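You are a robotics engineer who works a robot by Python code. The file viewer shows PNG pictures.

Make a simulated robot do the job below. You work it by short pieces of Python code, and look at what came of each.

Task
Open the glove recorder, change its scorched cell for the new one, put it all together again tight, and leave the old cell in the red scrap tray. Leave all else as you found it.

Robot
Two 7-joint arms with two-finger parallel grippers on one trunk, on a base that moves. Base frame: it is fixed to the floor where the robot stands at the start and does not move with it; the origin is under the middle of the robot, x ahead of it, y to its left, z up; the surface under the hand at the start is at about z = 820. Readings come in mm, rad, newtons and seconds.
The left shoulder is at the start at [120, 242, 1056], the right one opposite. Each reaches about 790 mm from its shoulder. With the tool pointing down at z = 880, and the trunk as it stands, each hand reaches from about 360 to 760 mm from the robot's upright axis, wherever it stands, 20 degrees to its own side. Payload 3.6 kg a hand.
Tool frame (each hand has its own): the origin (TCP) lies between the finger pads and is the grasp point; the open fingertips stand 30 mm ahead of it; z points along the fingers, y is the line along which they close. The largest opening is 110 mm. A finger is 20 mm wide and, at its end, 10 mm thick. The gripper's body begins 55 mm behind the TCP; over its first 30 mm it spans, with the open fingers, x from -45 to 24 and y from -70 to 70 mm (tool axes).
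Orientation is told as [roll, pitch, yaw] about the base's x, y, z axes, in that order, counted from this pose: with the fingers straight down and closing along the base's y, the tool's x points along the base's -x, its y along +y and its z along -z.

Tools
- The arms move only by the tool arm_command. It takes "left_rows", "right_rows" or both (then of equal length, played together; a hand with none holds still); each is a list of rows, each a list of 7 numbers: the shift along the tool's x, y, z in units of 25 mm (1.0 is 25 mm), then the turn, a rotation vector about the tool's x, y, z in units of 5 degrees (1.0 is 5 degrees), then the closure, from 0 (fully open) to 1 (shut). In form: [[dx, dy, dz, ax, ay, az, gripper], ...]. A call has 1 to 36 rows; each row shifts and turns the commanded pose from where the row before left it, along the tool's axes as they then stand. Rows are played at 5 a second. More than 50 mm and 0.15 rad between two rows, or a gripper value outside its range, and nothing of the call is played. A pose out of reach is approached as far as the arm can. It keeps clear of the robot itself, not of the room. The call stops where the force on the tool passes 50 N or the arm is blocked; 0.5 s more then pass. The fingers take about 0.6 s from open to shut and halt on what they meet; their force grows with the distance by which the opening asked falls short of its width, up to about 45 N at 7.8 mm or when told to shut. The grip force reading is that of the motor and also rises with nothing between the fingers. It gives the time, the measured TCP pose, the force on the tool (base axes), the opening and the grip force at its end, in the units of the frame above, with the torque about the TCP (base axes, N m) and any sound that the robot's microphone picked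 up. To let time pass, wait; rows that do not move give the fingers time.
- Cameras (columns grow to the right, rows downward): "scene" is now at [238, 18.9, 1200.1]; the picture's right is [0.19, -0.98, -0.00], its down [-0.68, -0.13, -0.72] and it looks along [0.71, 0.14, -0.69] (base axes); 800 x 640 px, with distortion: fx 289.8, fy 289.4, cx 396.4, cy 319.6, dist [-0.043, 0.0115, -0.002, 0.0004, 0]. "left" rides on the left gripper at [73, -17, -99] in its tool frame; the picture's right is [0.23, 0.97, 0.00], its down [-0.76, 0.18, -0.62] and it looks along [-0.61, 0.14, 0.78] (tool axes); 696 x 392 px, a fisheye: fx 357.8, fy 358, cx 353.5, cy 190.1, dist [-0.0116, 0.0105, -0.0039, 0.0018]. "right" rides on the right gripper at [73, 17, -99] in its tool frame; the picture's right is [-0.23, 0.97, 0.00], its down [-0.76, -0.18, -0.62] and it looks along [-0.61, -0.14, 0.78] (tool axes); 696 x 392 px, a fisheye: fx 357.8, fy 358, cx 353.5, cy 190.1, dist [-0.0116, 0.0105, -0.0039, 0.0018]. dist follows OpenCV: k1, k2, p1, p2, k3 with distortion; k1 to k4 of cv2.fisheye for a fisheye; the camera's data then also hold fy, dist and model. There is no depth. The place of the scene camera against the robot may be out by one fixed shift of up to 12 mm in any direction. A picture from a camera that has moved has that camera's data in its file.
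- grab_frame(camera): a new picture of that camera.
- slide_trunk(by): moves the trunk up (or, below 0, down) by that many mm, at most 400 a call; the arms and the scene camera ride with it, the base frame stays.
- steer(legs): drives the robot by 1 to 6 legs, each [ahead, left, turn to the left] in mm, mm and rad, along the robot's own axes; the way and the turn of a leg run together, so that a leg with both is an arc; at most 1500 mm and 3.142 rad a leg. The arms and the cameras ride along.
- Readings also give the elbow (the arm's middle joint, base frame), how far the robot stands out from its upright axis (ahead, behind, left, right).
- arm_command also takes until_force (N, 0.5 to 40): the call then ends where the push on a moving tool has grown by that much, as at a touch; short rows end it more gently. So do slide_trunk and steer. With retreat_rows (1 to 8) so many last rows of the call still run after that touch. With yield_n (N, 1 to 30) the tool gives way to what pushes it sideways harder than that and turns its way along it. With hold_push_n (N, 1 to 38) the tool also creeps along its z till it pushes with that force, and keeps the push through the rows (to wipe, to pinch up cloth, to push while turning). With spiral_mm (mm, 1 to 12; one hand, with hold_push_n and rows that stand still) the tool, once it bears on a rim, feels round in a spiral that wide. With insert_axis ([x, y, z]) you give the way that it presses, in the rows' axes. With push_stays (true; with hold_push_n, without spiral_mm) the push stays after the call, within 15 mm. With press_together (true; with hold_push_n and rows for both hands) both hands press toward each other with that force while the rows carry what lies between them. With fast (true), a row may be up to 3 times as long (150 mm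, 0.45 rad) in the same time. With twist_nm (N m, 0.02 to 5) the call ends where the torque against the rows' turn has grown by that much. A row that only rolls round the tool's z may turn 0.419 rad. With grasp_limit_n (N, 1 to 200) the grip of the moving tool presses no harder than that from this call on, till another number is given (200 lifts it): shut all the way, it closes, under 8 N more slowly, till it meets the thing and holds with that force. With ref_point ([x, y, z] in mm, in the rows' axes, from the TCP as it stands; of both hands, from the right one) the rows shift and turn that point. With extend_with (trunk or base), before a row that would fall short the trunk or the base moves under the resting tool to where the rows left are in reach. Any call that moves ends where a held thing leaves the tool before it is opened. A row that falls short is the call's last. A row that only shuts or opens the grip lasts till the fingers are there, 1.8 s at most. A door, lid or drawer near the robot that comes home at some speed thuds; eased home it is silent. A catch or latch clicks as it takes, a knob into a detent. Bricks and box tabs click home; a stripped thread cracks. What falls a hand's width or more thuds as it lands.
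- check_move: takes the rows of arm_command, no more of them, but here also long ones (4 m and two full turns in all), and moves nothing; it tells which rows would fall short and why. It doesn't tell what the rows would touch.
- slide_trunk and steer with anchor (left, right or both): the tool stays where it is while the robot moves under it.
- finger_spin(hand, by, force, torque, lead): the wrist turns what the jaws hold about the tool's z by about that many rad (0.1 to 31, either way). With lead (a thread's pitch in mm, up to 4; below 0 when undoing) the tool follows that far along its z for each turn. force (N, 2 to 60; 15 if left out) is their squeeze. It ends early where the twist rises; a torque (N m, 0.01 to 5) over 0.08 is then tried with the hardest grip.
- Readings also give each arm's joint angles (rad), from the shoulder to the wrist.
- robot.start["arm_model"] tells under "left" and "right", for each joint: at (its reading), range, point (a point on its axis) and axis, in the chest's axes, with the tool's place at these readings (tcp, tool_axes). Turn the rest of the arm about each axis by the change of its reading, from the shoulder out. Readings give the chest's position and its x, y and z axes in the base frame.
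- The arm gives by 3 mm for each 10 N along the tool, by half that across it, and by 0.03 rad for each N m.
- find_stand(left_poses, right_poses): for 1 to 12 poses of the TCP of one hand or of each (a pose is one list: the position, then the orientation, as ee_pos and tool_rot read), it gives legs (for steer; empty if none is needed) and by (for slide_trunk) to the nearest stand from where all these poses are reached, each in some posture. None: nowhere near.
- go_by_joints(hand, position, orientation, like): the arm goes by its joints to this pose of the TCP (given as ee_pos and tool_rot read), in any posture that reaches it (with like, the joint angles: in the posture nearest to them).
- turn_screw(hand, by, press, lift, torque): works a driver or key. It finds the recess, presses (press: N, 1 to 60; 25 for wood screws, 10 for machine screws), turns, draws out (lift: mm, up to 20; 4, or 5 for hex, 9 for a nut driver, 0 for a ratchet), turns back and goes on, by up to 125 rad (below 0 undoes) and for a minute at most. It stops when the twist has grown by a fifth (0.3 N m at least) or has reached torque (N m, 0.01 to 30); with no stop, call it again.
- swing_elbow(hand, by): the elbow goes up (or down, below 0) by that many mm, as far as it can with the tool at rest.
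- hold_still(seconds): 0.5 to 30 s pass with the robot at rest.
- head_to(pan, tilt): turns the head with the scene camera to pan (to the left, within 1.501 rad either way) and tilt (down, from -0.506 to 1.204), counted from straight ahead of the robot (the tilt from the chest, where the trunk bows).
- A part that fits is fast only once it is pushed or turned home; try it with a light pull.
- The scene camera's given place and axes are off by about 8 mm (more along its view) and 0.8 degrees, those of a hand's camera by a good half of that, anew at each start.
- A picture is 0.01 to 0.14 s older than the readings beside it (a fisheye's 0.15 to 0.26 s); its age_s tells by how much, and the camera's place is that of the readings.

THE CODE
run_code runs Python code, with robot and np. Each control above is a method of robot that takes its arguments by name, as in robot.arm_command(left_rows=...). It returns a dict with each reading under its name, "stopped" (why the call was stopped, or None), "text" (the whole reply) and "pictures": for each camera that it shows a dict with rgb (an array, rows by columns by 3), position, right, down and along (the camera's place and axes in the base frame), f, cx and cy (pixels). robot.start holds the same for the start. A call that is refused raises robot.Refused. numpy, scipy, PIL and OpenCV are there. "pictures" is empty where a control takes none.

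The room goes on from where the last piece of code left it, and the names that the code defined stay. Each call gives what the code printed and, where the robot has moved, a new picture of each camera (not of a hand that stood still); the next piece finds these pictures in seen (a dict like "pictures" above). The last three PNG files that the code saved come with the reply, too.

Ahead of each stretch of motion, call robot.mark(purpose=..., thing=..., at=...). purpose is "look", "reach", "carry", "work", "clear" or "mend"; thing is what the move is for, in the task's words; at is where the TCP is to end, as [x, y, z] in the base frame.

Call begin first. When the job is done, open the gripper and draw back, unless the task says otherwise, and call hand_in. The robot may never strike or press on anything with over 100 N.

Request:
begin()

```text
The code runs in /workdir/runs/start0.
t: 0.0
left_ee_pos: [391.4, 125.9, 1027.8]
left_tool_rot: [0.001, 0.0, 0.0]
left_force: [-0.9, 0.6, -0.1]
left_wrist_torque: [-0.01, -0.03, -0.06]
left_finger_gap: 109.7
left_grasp_force: 0.0
left_joint angles: [2.353, 0.663, -1.524, 2.154, -1.717, 2.014, -2.292]
left_elbow: [350.2, 412.7, 1182.5]
right_ee_pos: [366.4, -187.4, 993.0]
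right_tool_rot: [0.0, -0.001, 0.001]
right_force: [-0.4, 0.5, -0.4]
right_wrist_torque: [0.01, 0.02, 0.0]
right_finger_gap: 110.3
right_grasp_force: 0.0
right_joint angles: [2.032, 0.88, -1.237, 2.367, -1.97, 2.274, -2.409]
right_elbow: [333.4, -462.9, 1100.4]
trunk travel left (down, up): [-175.0, 588.0]
robot x, y, heading: [-1.0, -3.1, 0.001]
stands out: [451.0, 270.0, 472.0, 534.0]
chest position: [102.1, 0.1, 1062.0]
chest axes: [[0.9595, 0.0, -0.2819], [0.0, 1.0, 0.0], [0.2819, 0.0, 0.9595]]
head pan, tilt: [0.194, 0.761]
at 0 s; pictures: scene, right, left
```

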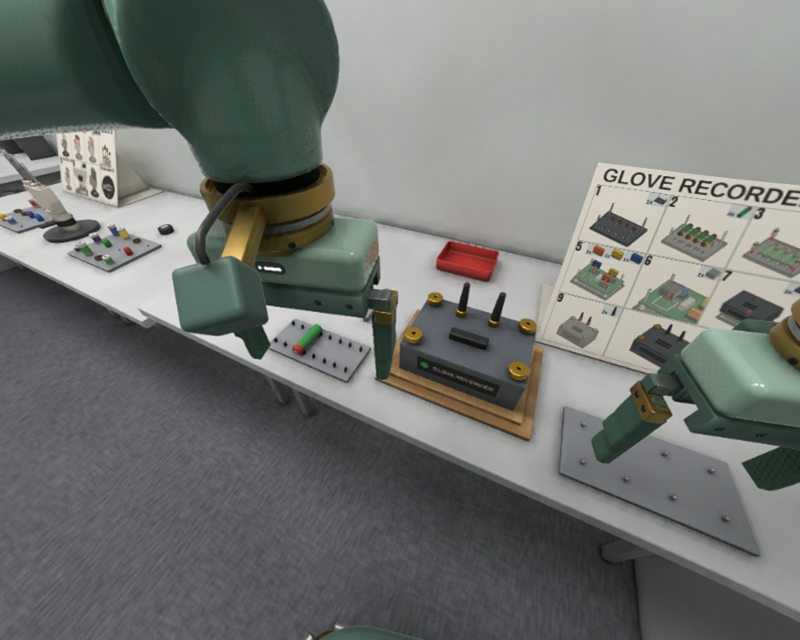

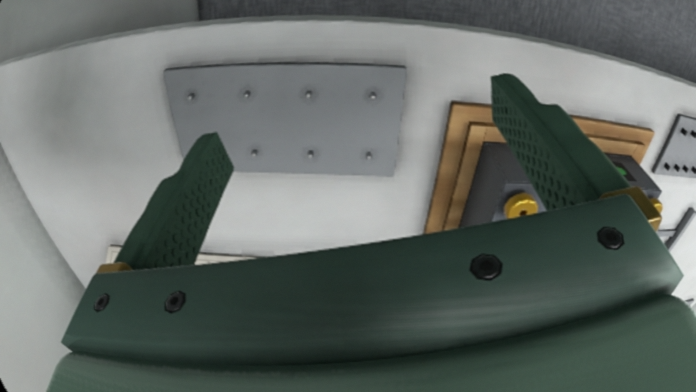

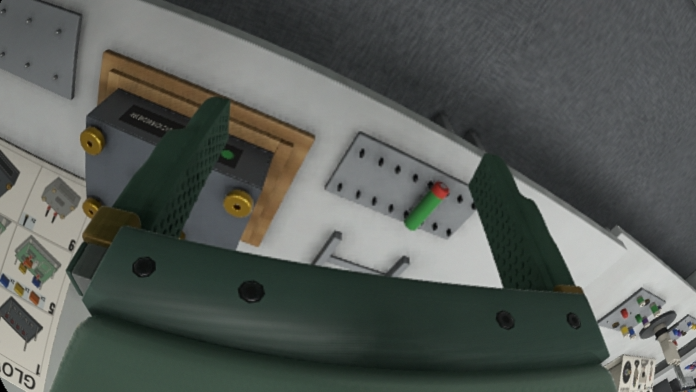

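```python
import cv2, numpy as np
from PIL import Image
S=robot.start
print(S.keys())
for k,v in S['pictures'].items():
    print(k,{a:b for a,b in v.items() if a!='rgb'})
def crop(img,x0,y0,x1,y1,s,name):
    im=Image.fromarray(img[y0:y1,x0:x1]).resize(((x1-x0)*s,(y1-y0)*s),Image.BICUBIC); im.save(name)
sc=S['pictures']['scene']['rgb']
crop(sc,530,150,800,390,5,'a.png')
crop(sc,260,220,580,450,4,'b.png')
print(S['arm_model'])
```

```text
dict_keys(['stopped', 'text', 't', 'left_ee_pos', 'left_tool_rot', 'left_force', 'left_wrist_torque', 'left_finger_gap', 'left_grasp_force', 'left_joint angles', 'left_elbow', 'right_ee_pos', 'right_tool_rot', 'right_force', 'right_wrist_torque', 'right_finger_gap', 'right_grasp_force', 'right_joint angles', 'right_elbow', 'trunk travel left (down, up)', 'robot x, y, heading', 'stands out', 'chest position', 'chest axes', 'head pan, tilt', 'pictures', 'arm_model'])
scene {'position': array([ 238. ,   18.9, 1200.1]), 'right': array([ 1.922e-01, -9.814e-01, -2.000e-04]), 'down': array([-0.6769, -0.1325, -0.724 ]), 'along': array([ 0.7105,  0.1393, -0.6898]), 'f': 289.8, 'cx': 396.4, 'cy': 319.6, 'fy': 289.4, 'dist': array([-0.043 ,  0.0115, -0.002 ,  0.0004,  0.    ]), 'model': 'radial', 'age_s': 0.017}
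right {'position': array([ 293. , -170.9, 1092.4]), 'right': array([ 2.275e-01,  9.738e-01, -1.000e-04]), 'down': array([ 0.7619, -0.1779,  0.6227]), 'along': array([ 0.6064, -0.1417, -0.7824]), 'f': 357.8, 'cx': 353.5, 'cy': 190.1, 'fy': 358.0, 'dist': array([-0.0116,  0.0105, -0.0039,  0.0018]), 'model': 'fisheye', 'age_s': 0.218}
left {'position': array([ 319.2,  108.9, 1128. ]), 'right': array([-2.273e-01,  9.739e-01, -5.000e-04]), 'down': array([0.7621, 0.1782, 0.6224]), 'along': array([ 0.6061,  0.1411, -0.7828]), 'f': 357.8, 'cx': 353.5, 'cy': 190.1, 'fy': 358.0, 'dist': array([-0.0116,  0.0105, -0.0039,  0.0018]), 'model': 'fisheye', 'age_s': 0.198}
{'left': {'at': [2.35305, 0.66288, -1.52402, 2.15461, -1.71758, 2.01446, -2.29092], 'range': [[-1.15192, 2.96706], [-0.40143, 2.56563], [-2.56563, 2.56563], [0.03491, 2.51327], [-2.86234, 2.86234], [-2.86234, 2.86234], [-3.00197, 3.00197]], 'point': [[19.3, 173.7, 0.1], [19.3, 241.7, 0.1], [71.6, 299.3, 52.2], [205.4, 410.8, 187.2], [228.0, 321.3, 215.9], [233.5, 126.2, 232.1], [249.0, 126.2, 179.4]], 'axis': [[0.0, -1.0, 0.0], [-0.7053, 0.0, 0.7089], [-0.5588, -0.6154, -0.5559], [0.7249, -0.0369, -0.6878], [-0.0281, 0.9961, -0.0831], [0.4836, 0.5711, 0.6633], [-0.2818, 0.0001, 0.9595]], 'slides': [False, False, False, False, False, False, False], 'tcp': [287.1, 126.2, 49.8], 'tool_axes': [[-0.9595, 0.0001, -0.2818], [0.0001, 1.0, 0.0], [0.2818, -0.0001, -0.9595]]}, 'right': {'at': [2.03191, 0.88052, -1.23796, 2.36667, -1.97117, 2.27364, -2.40838], 'range': [[-1.15192, 2.96706], [-0.40143, 2.56563], [-2.56563, 2.56563], [0.03491, 2.51327], [-2.86234, 2.86234], [-2.86234, 2.86234], [-3.00197, 3.00197]], 'point': [[19.3, -173.6, 0.1], [19.3, -241.7, 0.1], [72.6, -313.8, 26.7], [211.9, -464.7, 106.7], [229.3, -378.3, 146.4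], [218.9, -188.0, 191.3], [234.4, -187.9, 138.5]], 'axis': [[0.0, -1.0, 0.0], [0.4456, 0.0, -0.8953], [0.5701, -0.771, 0.2837], [-0.6466, -0.208, 0.7339], [-0.0527, 0.972, 0.2291], [-0.415, 0.6437, -0.643], [0.2817, 0.0001, -0.9595]], 'slides': [False, False, False, False, False, False, False], 'tcp': [272.5, -187.9, 9.0], 'tool_axes': [[-0.9595, 0.0004, -0.2817], [0.0004, 1.0, 0.0002], [0.2817, 0.0001, -0.9595]]}}
at 0 s; pictures: a.png, b.png
```

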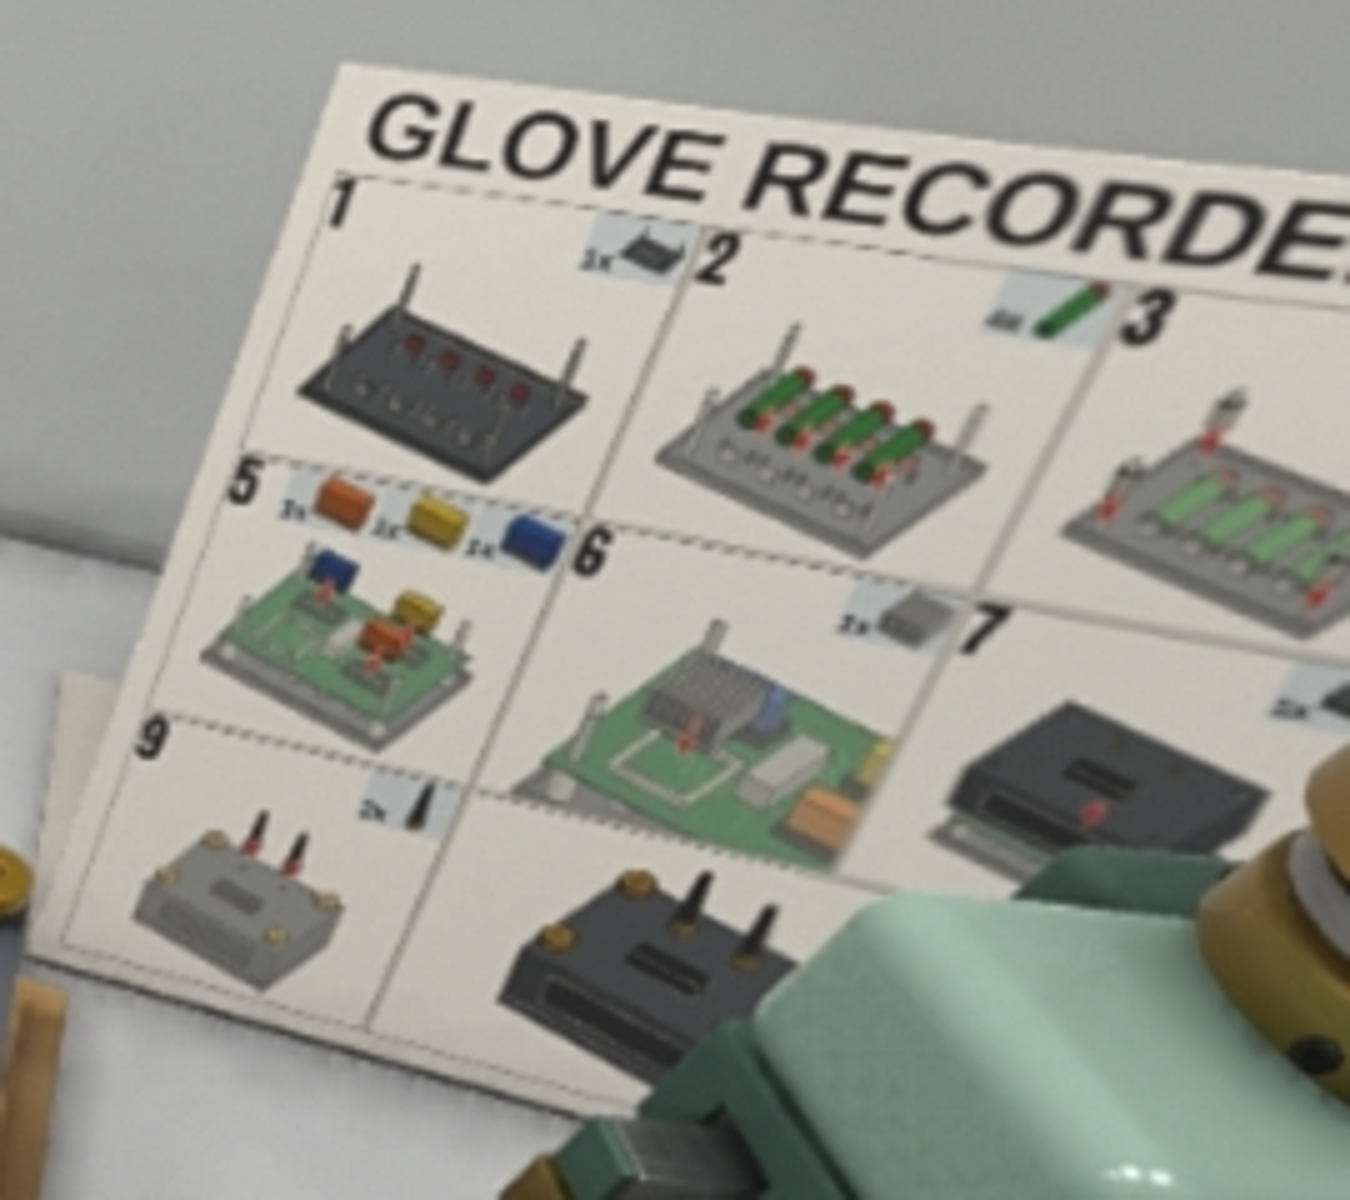

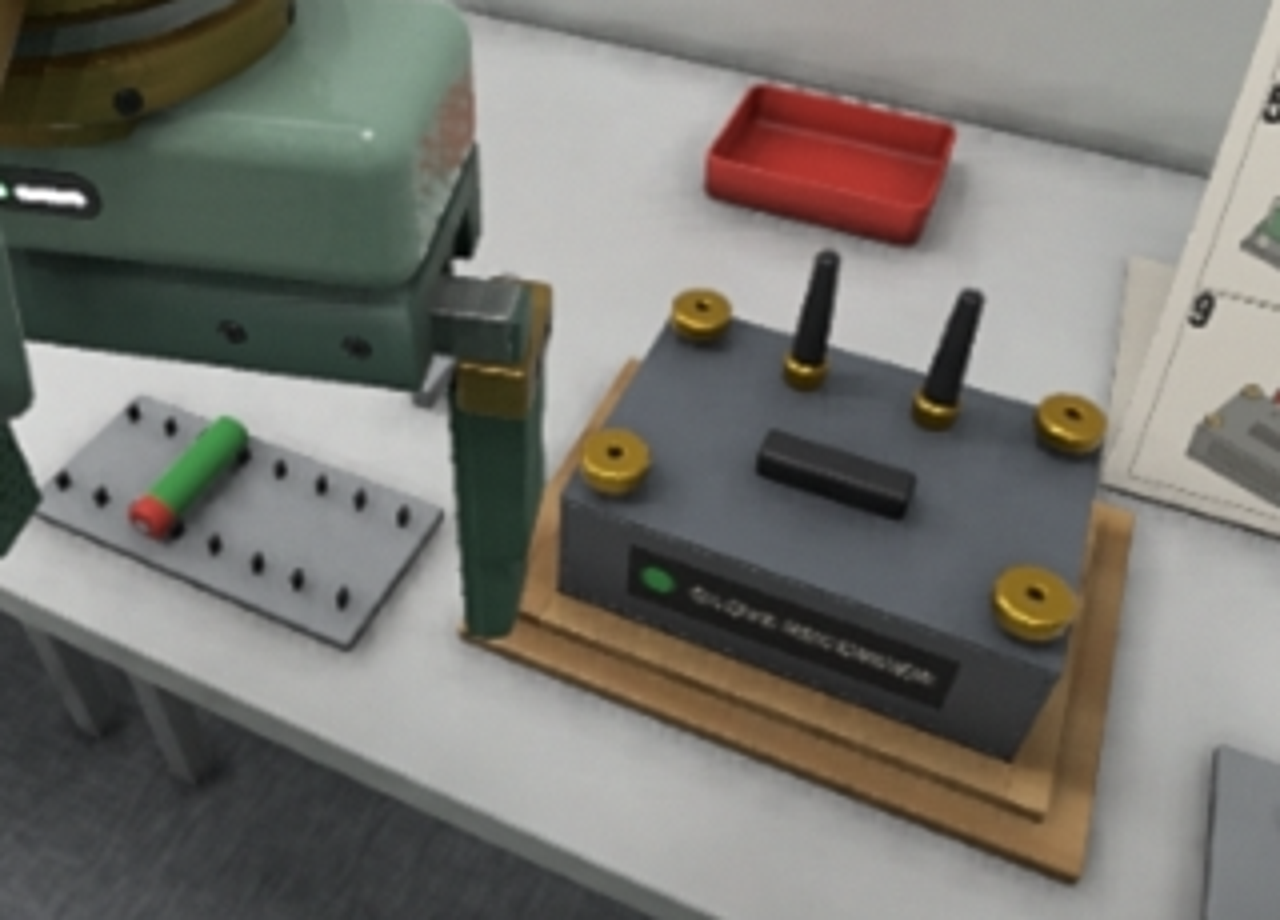

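```python
robot.mark(purpose="look", thing="instruction sheet and glove recorder", at=list(S['right_ee_pos']))
r=robot.head_to(pan=-0.35, tilt=0.70)
print(r['text'])
g=robot.grab_frame(camera='scene')
print(g.keys())
P1=g['pictures']['scene']
print({a:b for a,b in P1.items() if a!='rgb'})
```

```text
t: 1.4
left_ee_pos: [391.7, 125.7, 1027.6]
left_tool_rot: [0.001, 0.002, 0.0]
left_force: [-0.6, -0.1, -0.4]
left_wrist_torque: [-0.02, -0.04, -0.02]
left_finger_gap: 109.7
left_grasp_force: 0.0
left_joint angles: [2.353, 0.661, -1.525, 2.154, -1.717, 2.014, -2.292]
left_elbow: [350.2, 412.7, 1182.5]
right_ee_pos: [366.3, -187.7, 993.2]
right_tool_rot: [0.0, 0.001, 0.001]
right_force: [-0.1, 0.1, 0.9]
right_wrist_torque: [0.03, 0.0, 0.0]
right_finger_gap: 110.3
right_grasp_force: 0.0
right_joint angles: [2.033, 0.881, -1.237, 2.367, -1.97, 2.274, -2.41]
right_elbow: [333.4, -462.9, 1100.4]
trunk travel left (down, up): [-175.0, 588.0]
robot x, y, heading: [-1.0, -3.1, 0.001]
stands out: [452.0, 270.0, 472.0, 535.0]
chest position: [102.1, 0.1, 1062.0]
chest axes: [[0.9595, 0.0, -0.2819], [0.0, 1.0, 0.0], [0.2819, 0.0, 0.9595]]
head pan, tilt: [-0.351, 0.702]
dict_keys(['stopped', 'text', 'taken', 'pictures'])
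{'position': array([ 237. ,  -35.2, 1206.1]), 'right': array([-3.444e-01, -9.388e-01,  2.000e-04]), 'down': array([-0.6063,  0.2223, -0.7635]), 'along': array([ 0.7168, -0.2631, -0.6458]), 'f': 289.8, 'cx': 396.4, 'cy': 319.6, 'fy': 289.4, 'dist': array([-0.043 ,  0.0115, -0.002 ,  0.0004,  0.    ]), 'model': 'radial', 'age_s': 0.014}
at 1 s; pictures: scene
```

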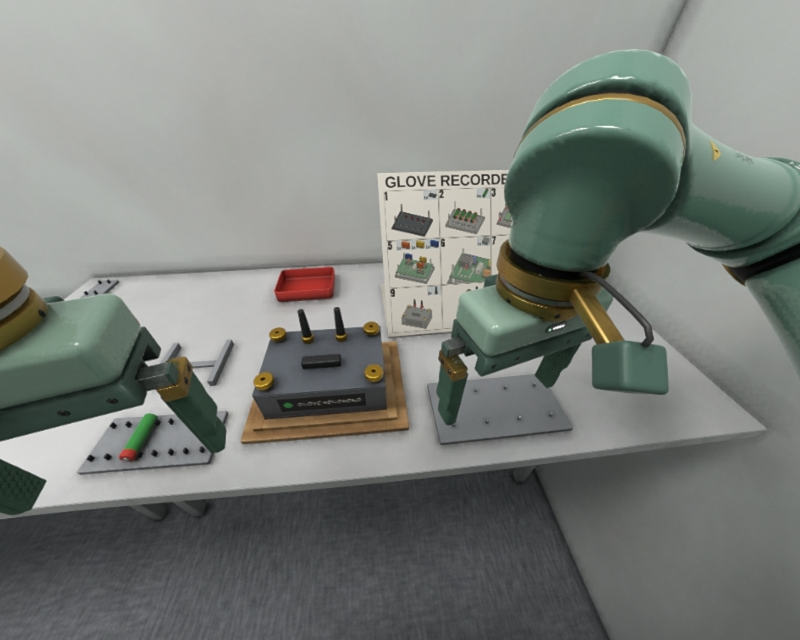

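```python
from scipy.spatial.transform import Rotation as Rot
def camR(p):
    R=np.stack([p['right'],p['down'],p['along']],1).astype(float)
    u,_,vt=np.linalg.svd(R); return u@vt
def Kof(p): return np.array([[p['f'],0,p['cx']],[0,p['fy'],p['cy']],[0,0,1.]])
def ray(p,uv):
    pts=np.array(uv,float).reshape(-1,1,2)
    if p['model']=='fisheye':
        n=cv2.fisheye.undistortPoints(pts,Kof(p),np.array(p['dist'],float))
    else:
        n=cv2.undistortPointsIter(pts,Kof(p),np.array(p['dist'],float),None,None,(3,100,1e-9))
    n=n.reshape(-1,2); d=np.c_[n,np.ones(len(n))]@camR(p).T
    d/=np.linalg.norm(d,axis=1)[:,None]
    return d
def proj(p,X):
    X=np.array(X,float).reshape(-1,3); c=(X-p['position'])@camR(p)
    if p['model']=='fisheye':
        r=np.hypot(c[:,0],c[:,1]); th=np.arctan2(r,c[:,2]); k=p['dist']
        td=th*(1+k[0]*th**2+k[1]*th**4+k[2]*th**6+k[3]*th**8); s=td/np.maximum(r,1e-9)
        return np.c_[p['f']*c[:,0]*s+p['cx'],p['fy']*c[:,1]*s+p['cy']]
    uv,_=cv2.projectPoints(c.reshape(-1,1,3),np.zeros(3),np.zeros(3),Kof(p),np.array(p['dist'],float))
    return uv.reshape(-1,2)
def onz(p,uv,z):
    d=ray(p,uv); t=(z-p['position'][2])/d[:,2]; return p['position']+d*t[:,None]
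def tri(obs):
    A=np.zeros((3,3));b=np.zeros(3);L=[]
    for p,uv in obs:
        d=ray(p,uv)[0];M=np.eye(3)-np.outer(d,d);A+=M;b+=M@p['position'];L.append((M,p['position']))
    X=np.linalg.solve(A,b); return X,[round(float(np.linalg.norm(M@(X-o))),1) for M,o in L]
def ortho(p,z,x0,x1,y0,y1,s=4,name=None,grid=20):
    # top view: up=+x, left=+y
    xs=np.arange(x1,x0,-1/s);ys=np.arange(y1,y0,-1/s)
    X,Y=np.meshgrid(xs,ys,indexing='ij')
    uv=proj(p,np.c_[X.ravel(),Y.ravel(),np.full(X.size,z)]).astype(np.float32).reshape(X.shape+(2,))
    im=cv2.remap(p['rgb'],uv[...,0],uv[...,1],cv2.INTER_CUBIC)
    if grid:
        for x in np.arange(np.ceil(x0/grid)*grid,x1,grid):
            v=int((x1-x)*s); cv2.line(im,(0,v),(12,v),(255,255,0),1); cv2.putText(im,str(int(x)),(14,v+4),0,0.4,(255,0,255),1)
        for y in np.arange(np.ceil(y0/grid)*grid,y1,grid):
            u=int((y1-y)*s); cv2.line(im,(u,0),(u,12),(255,255,0),1); cv2.putText(im,str(int(y)),(u-12,24),0,0.4,(255,0,255),1)
    if name: Image.fromarray(im).save(name)
    return im
P0=S['pictures']['scene'];L0=S['pictures']['left'];R0=S['pictures']['right']
np.set_printoptions(precision=1,suppress=True)
crop(P1['rgb'],230,255,430,455,6,'a.png')
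crop(L0['rgb'],60,30,500,290,3,'b.png')
crop(R0['rgb'],140,40,696,260,2,'c.png')
```

```text
at 1 s; pictures: a.png, b.png, c.png
```

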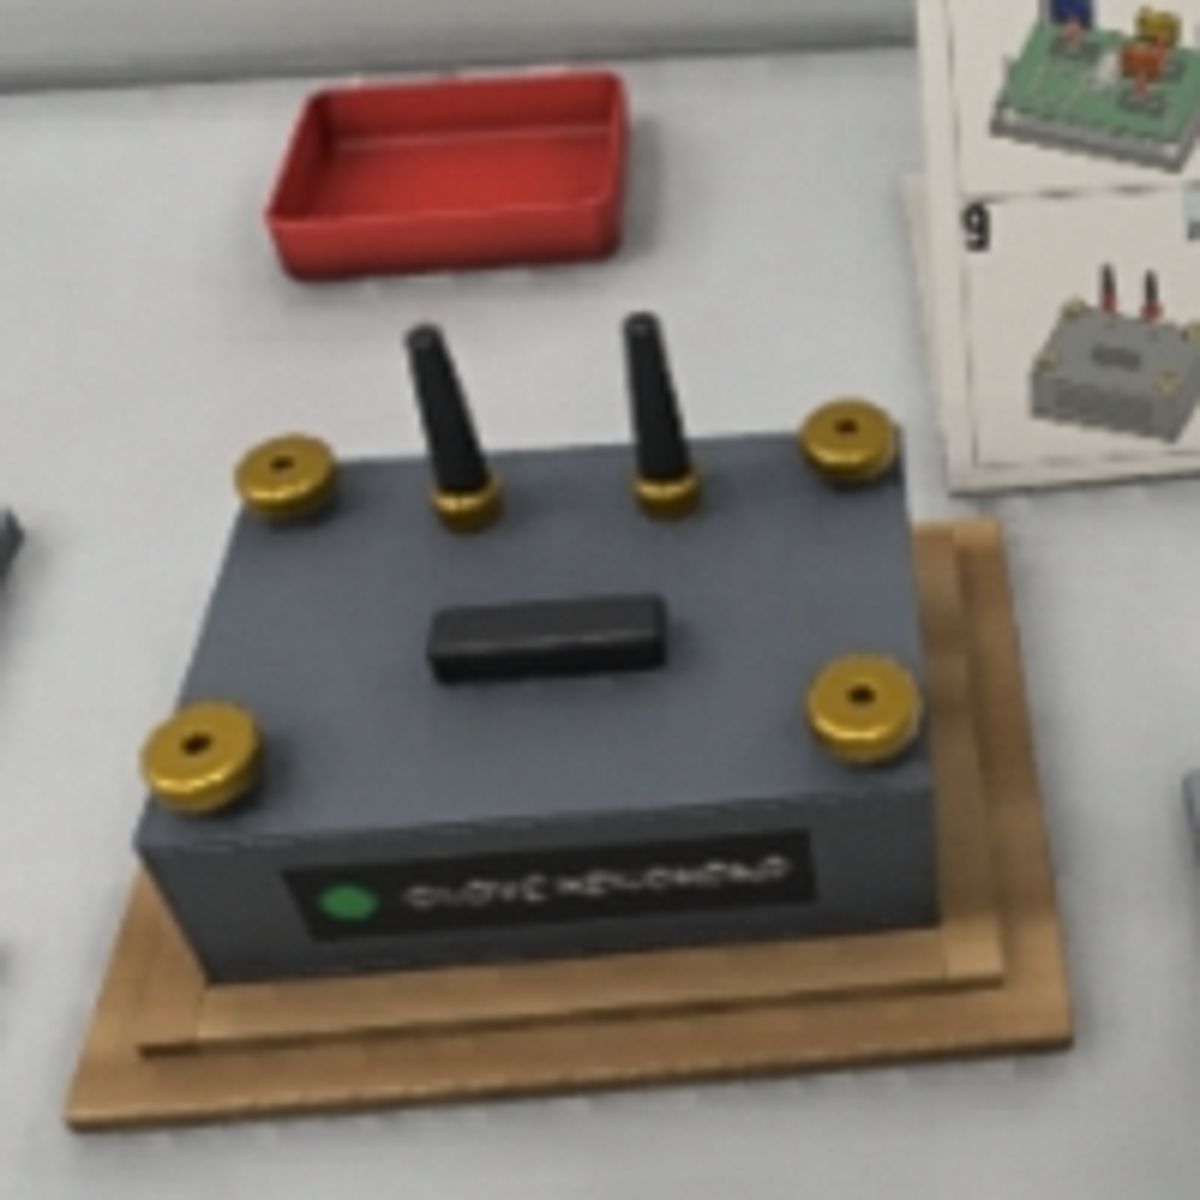

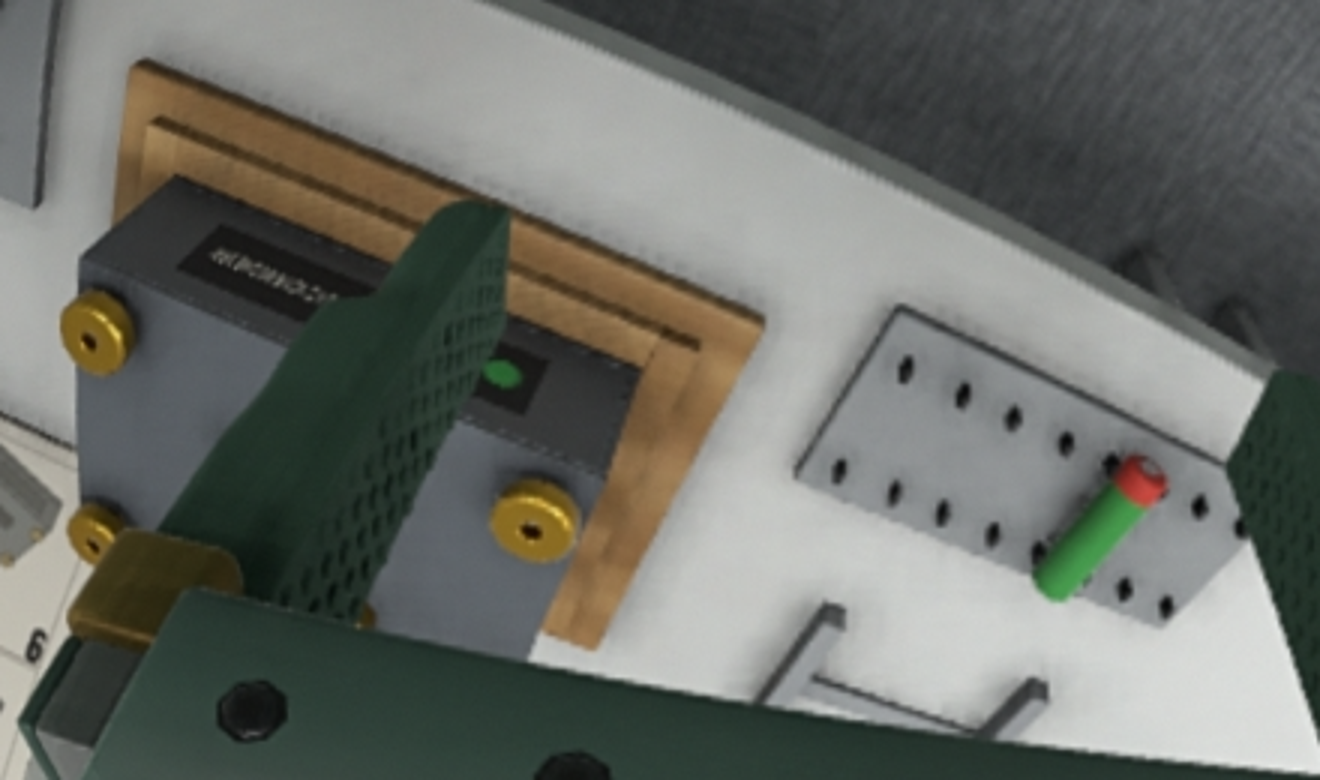

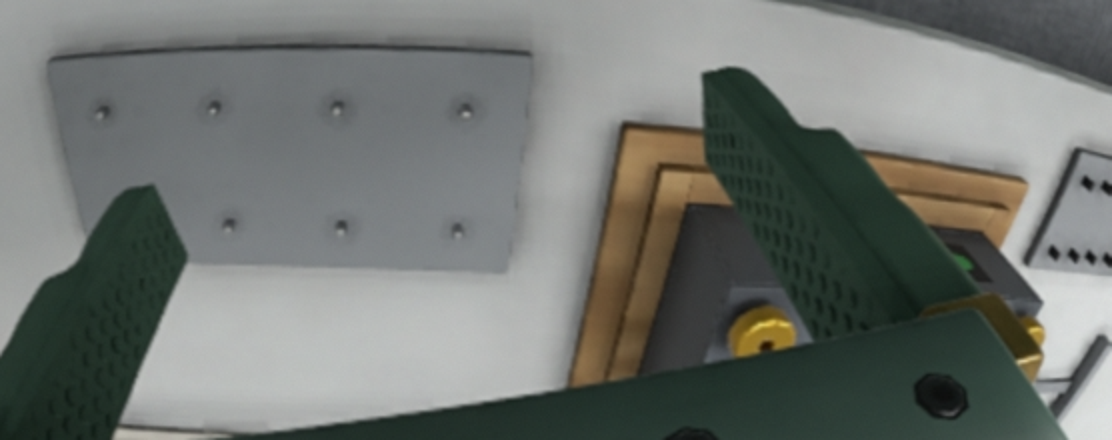

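```python
def uc(U,V,x0,y0,s): return (x0+(U+.5)/s-.5,y0+(V+.5)/s-.5)
p1=lambda U,V:(P1,uc(U,V,230,255,6)); p0=lambda U,V:(P0,uc(U,V,260,220,4)); l0=lambda U,V:(L0,uc(U,V,60,30,3)); r0=lambda U,V:(R0,uc(U,V,140,40,2))
obs={'FL':[p1(197,744),p0(614,453),l0(531,530)],'FR':[p1(861,695),p0(1036,594),l0(89,342),r0(767,347)],
'BL':[p1(282,464),p0(702,306)],'BR':[p1(847,427),p0(1072,414),l0(92,545)],
'woodFR':[p1(1073,1038),p0(1082,868),l0(136,68),r0(623,126)],
'woodFL':[p1(67,1118),p0(462,630),l0(764,324),r0(1027,183)],
'woodFR_h':[l0(136,68),r0(623,126)],'woodFL_h':[l0(764,324),r0(1027,183)],'FR_h':[l0(89,342),r0(767,347)],
'antL':[p1(424,335),p0(827,258)],'antR':[p1(641,321),p0(972,297)]}
for k,o in obs.items(): print(k,*tri(o))
ortho(P1,820,330,800,-480,380,s=1.5,name='a.png',grid=50)
ortho(P0,820,330,800,-480,380,s=1.5,name='b.png',grid=50)
```

```text
FL [537.7  52.5 890.1] [3.6, 2.7, 6.2]
FR [484.7 -87.9 908.5] [5.4, 3.3, 6.3, 3.3]
BL [619.4  27.9 895.4] [0.4, 0.4]
BR [ 583.  -116.6  897.8] [2.8, 2.4, 5.1]
woodFR [ 434.3 -121.6  823.5] [4.3, 3.1, 5.6, 5.7]
woodFL [487.5 104.5 833.8] [6.8, 4.7, 8.4, 4.1]
woodFR_h [ 435.  -118.6  822.3] [4.8, 4.8]
woodFL_h [491.1 111.5 833.5] [2.3, 2.3]
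FR_h [488.4 -84.3 909.3] [1.9, 1.9]
antL [603.1 -16.7 938.8] [0.1, 0.1]
antR [587.7 -68.6 940.3] [0.1, 0.1]
at 1 s; pictures: a.png, b.png
```

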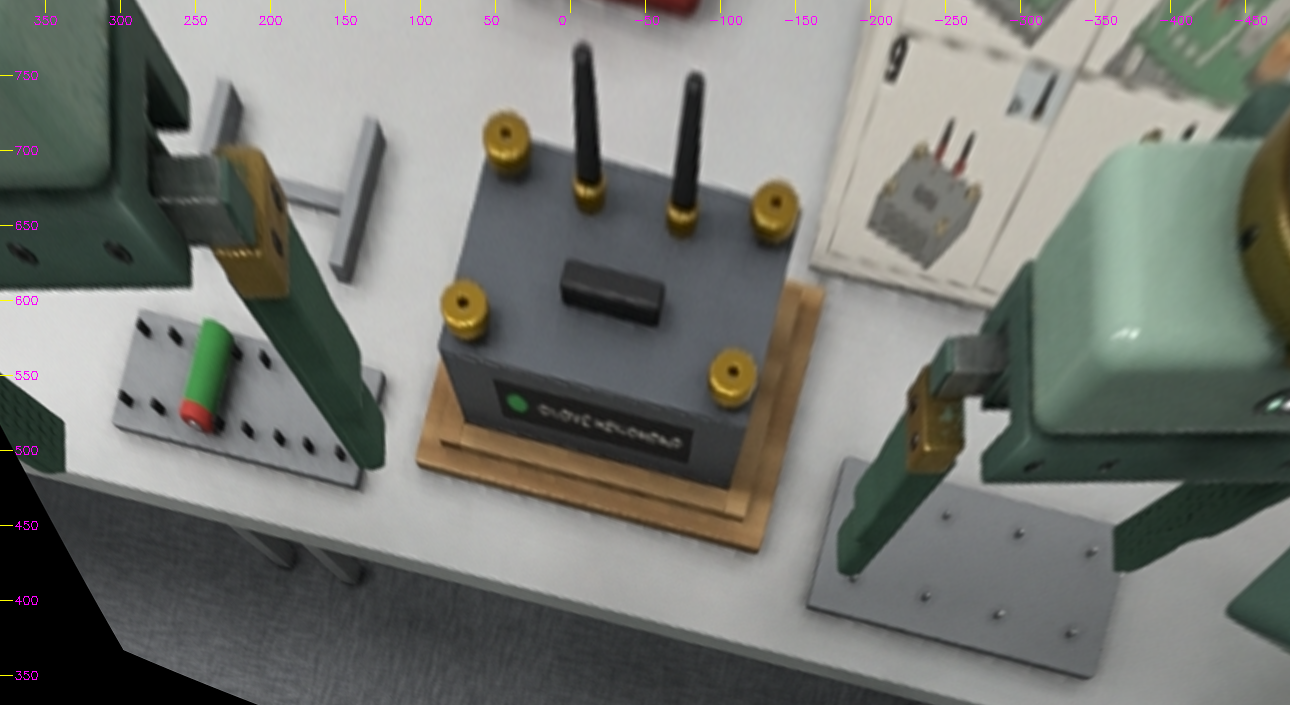

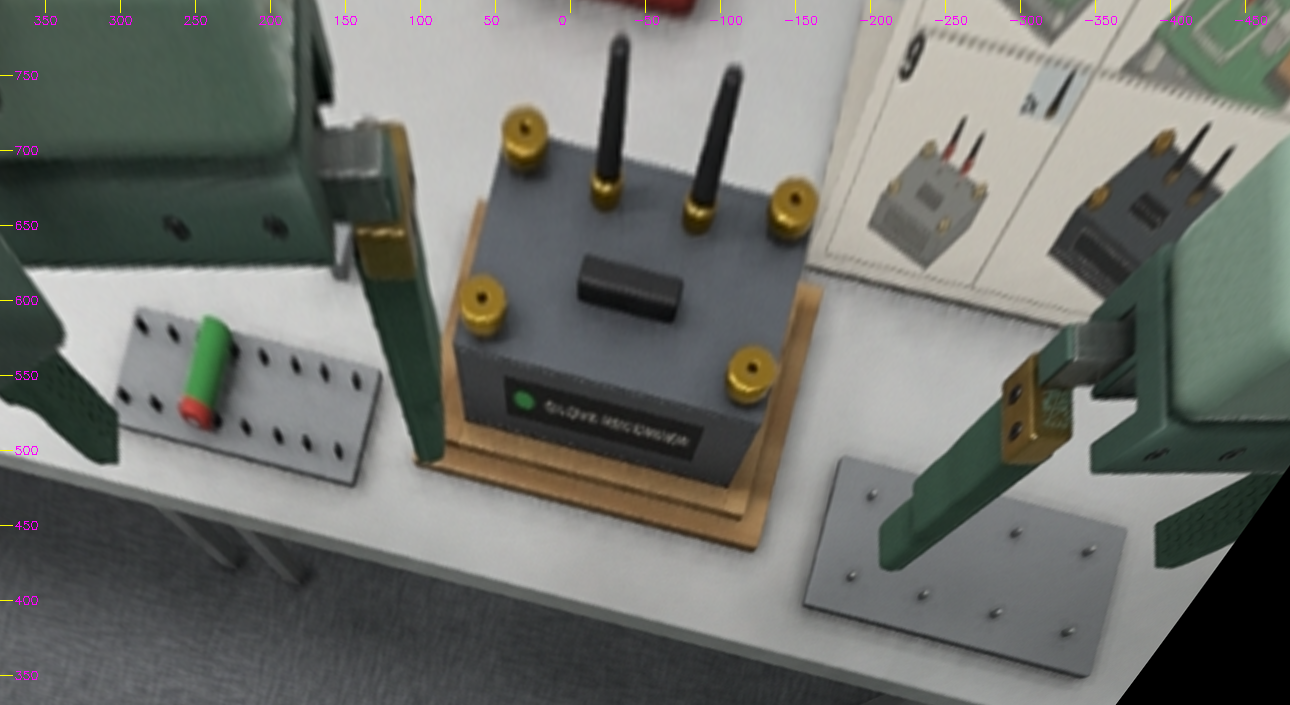

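```python
R_DOWN=np.diag([-1.,1.,-1.])
def toolR(rpy): return Rot.from_euler('xyz',rpy).as_matrix()@R_DOWN
def pose(r,h): return np.array(r[h+'_ee_pos'],float),toolR(r[h+'_tool_rot'])
for h,P in (('right',R0),('left',L0)):
    t,R=pose(S,h)
    print(h,R.T@(P['position']-t)); print(np.array2string((R.T@camR(P)).T,precision=4))
def overlay(P,pts,x0,y0,x1,y1,s,name=None,col=(255,0,0)):
    im=np.array(Image.fromarray(P['rgb'][y0:y1,x0:x1]).resize(((x1-x0)*s,(y1-y0)*s),Image.BICUBIC))
    if len(pts):
      for u,v in proj(P,pts):
        cv2.circle(im,(int(round((u-x0+.5)*s-.5)),int(round((v-y0+.5)*s-.5))),2,col,-1)
    if name: Image.fromarray(im).save(name)
    return im
def fingerpts(r,h):
    t,R=pose(r,h);g=r[h+'_finger_gap']/2
    q=[[x,sy*(g+dy),z] for x in(-10,10) for sy in(-1,1) for dy in (0,10) for z in (30,)]+[[x,sy*g,z] for x in(-10,10) for sy in(-1,1) for z in (20,10,0,-10,-20,-30)]
    return np.array(q)@R.T+t
def gam(P,g=0.55):
    Q=dict(P);Q['rgb']=(255*(P['rgb']/255.)**g).astype(np.uint8);return Q
a=overlay(gam(R0),fingerpts(S,'right'),110,110,260,280,5);b=overlay(gam(R0),fingerpts(S,'right'),470,55,620,225,5)
Image.fromarray(np.hstack([a,b])).save('a.png')
a=overlay(gam(L0),fingerpts(S,'left'),110,80,260,250,5);b=overlay(gam(L0),fingerpts(S,'left'),450,130,600,300,5)
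Image.fromarray(np.hstack([a,b])).save('b.png')
```

```text
right [ 73.3  16.6 -99.5]
[[-0.2284  0.9736  0.0003]
 [-0.7624 -0.1787 -0.622 ]
 [-0.6055 -0.1423  0.783 ]]
left [  72.2  -16.9 -100.2]
[[ 0.2273  0.9738  0.0015]
 [-0.7622  0.1788 -0.6222]
 [-0.6062  0.1403  0.7829]]
at 1 s; pictures: a.png, b.png
```

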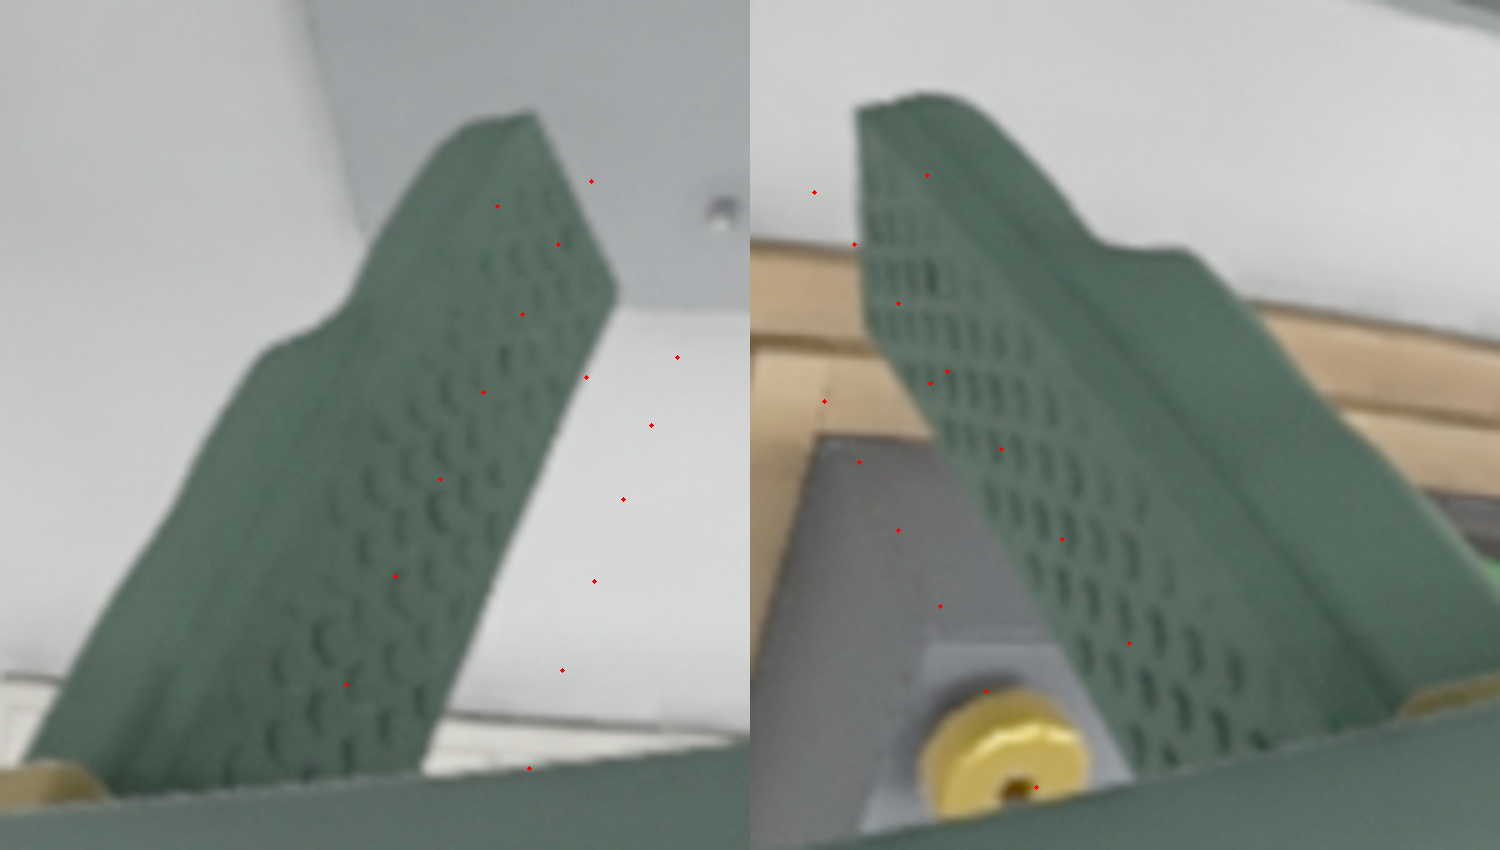

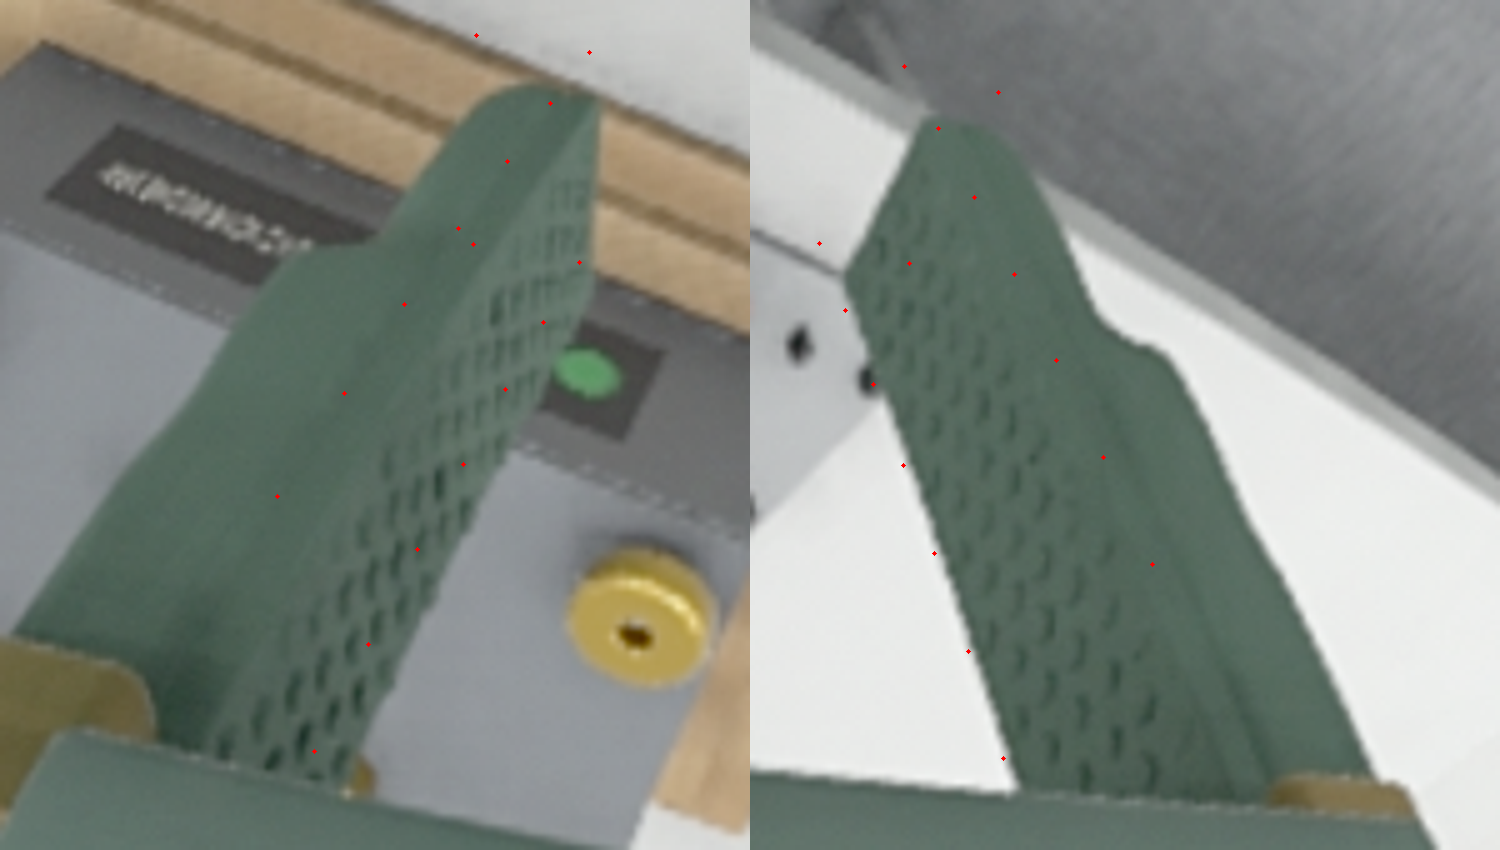

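```python
crop(P0['rgb'],545,395,775,565,5,'a.png')
crop(P1['rgb'],415,360,585,455,7,'b.png')
crop(R0['rgb'],155,50,420,190,5,'c.png')
```

```text
at 1 s; pictures: a.png, b.png, c.png
```

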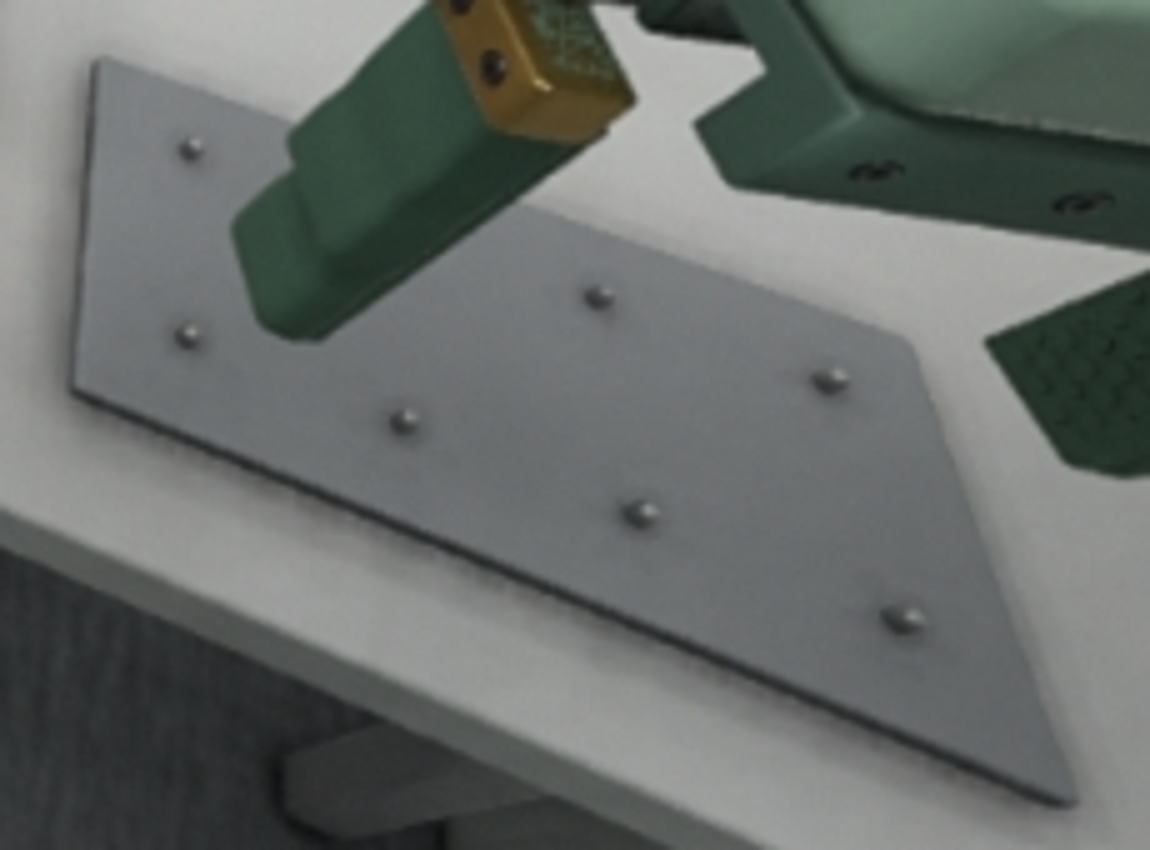

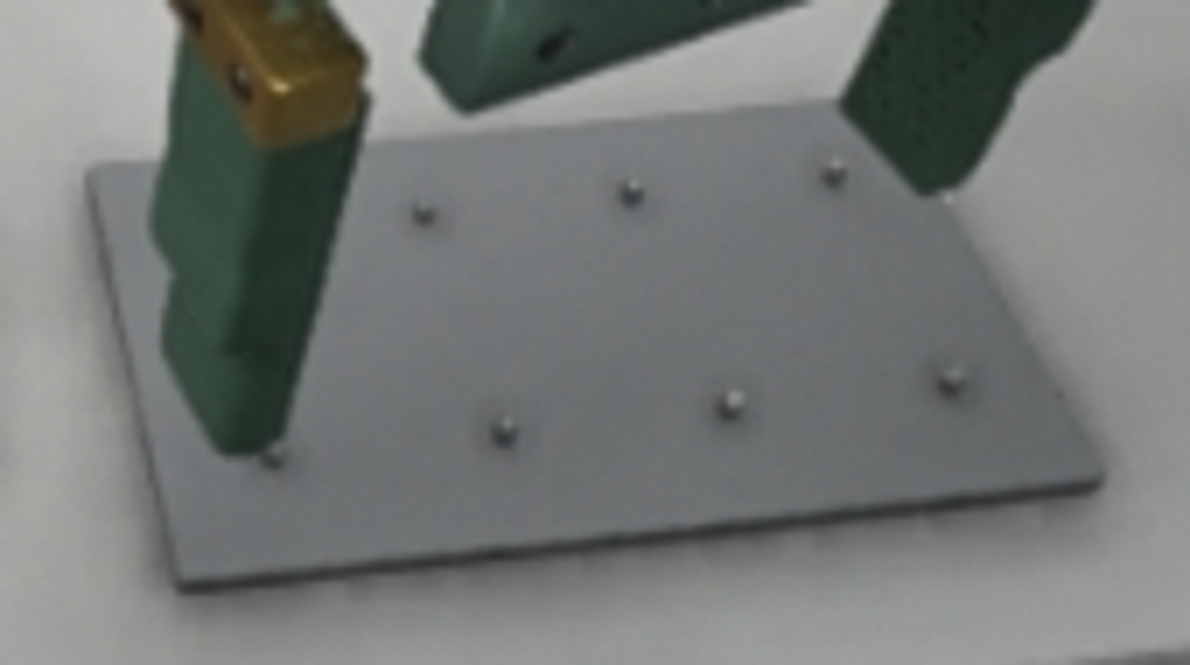

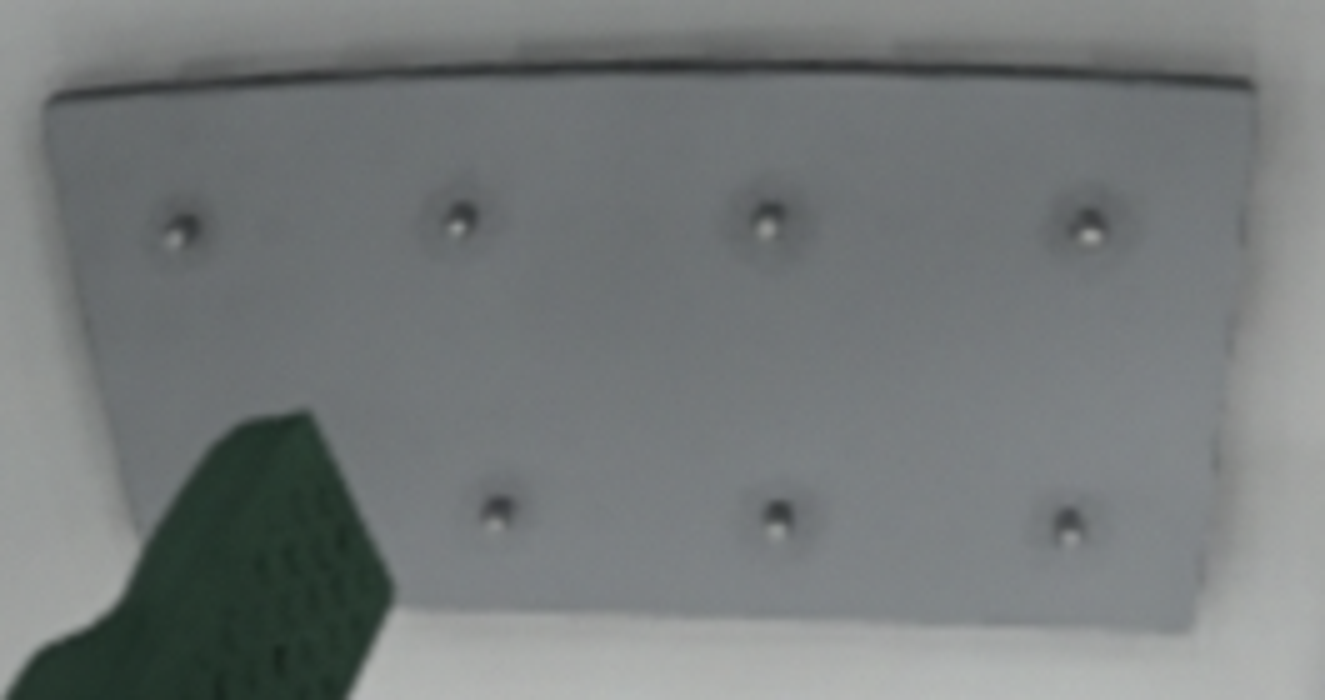

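```python
crop(P0['rgb'],260,305,380,390,9,'a.png')
crop(P1['rgb'],60,325,250,485,6,'b.png')
crop(L0['rgb'],300,120,490,285,6,'c.png')
```

```text
at 1 s; pictures: a.png, b.png, c.png
```

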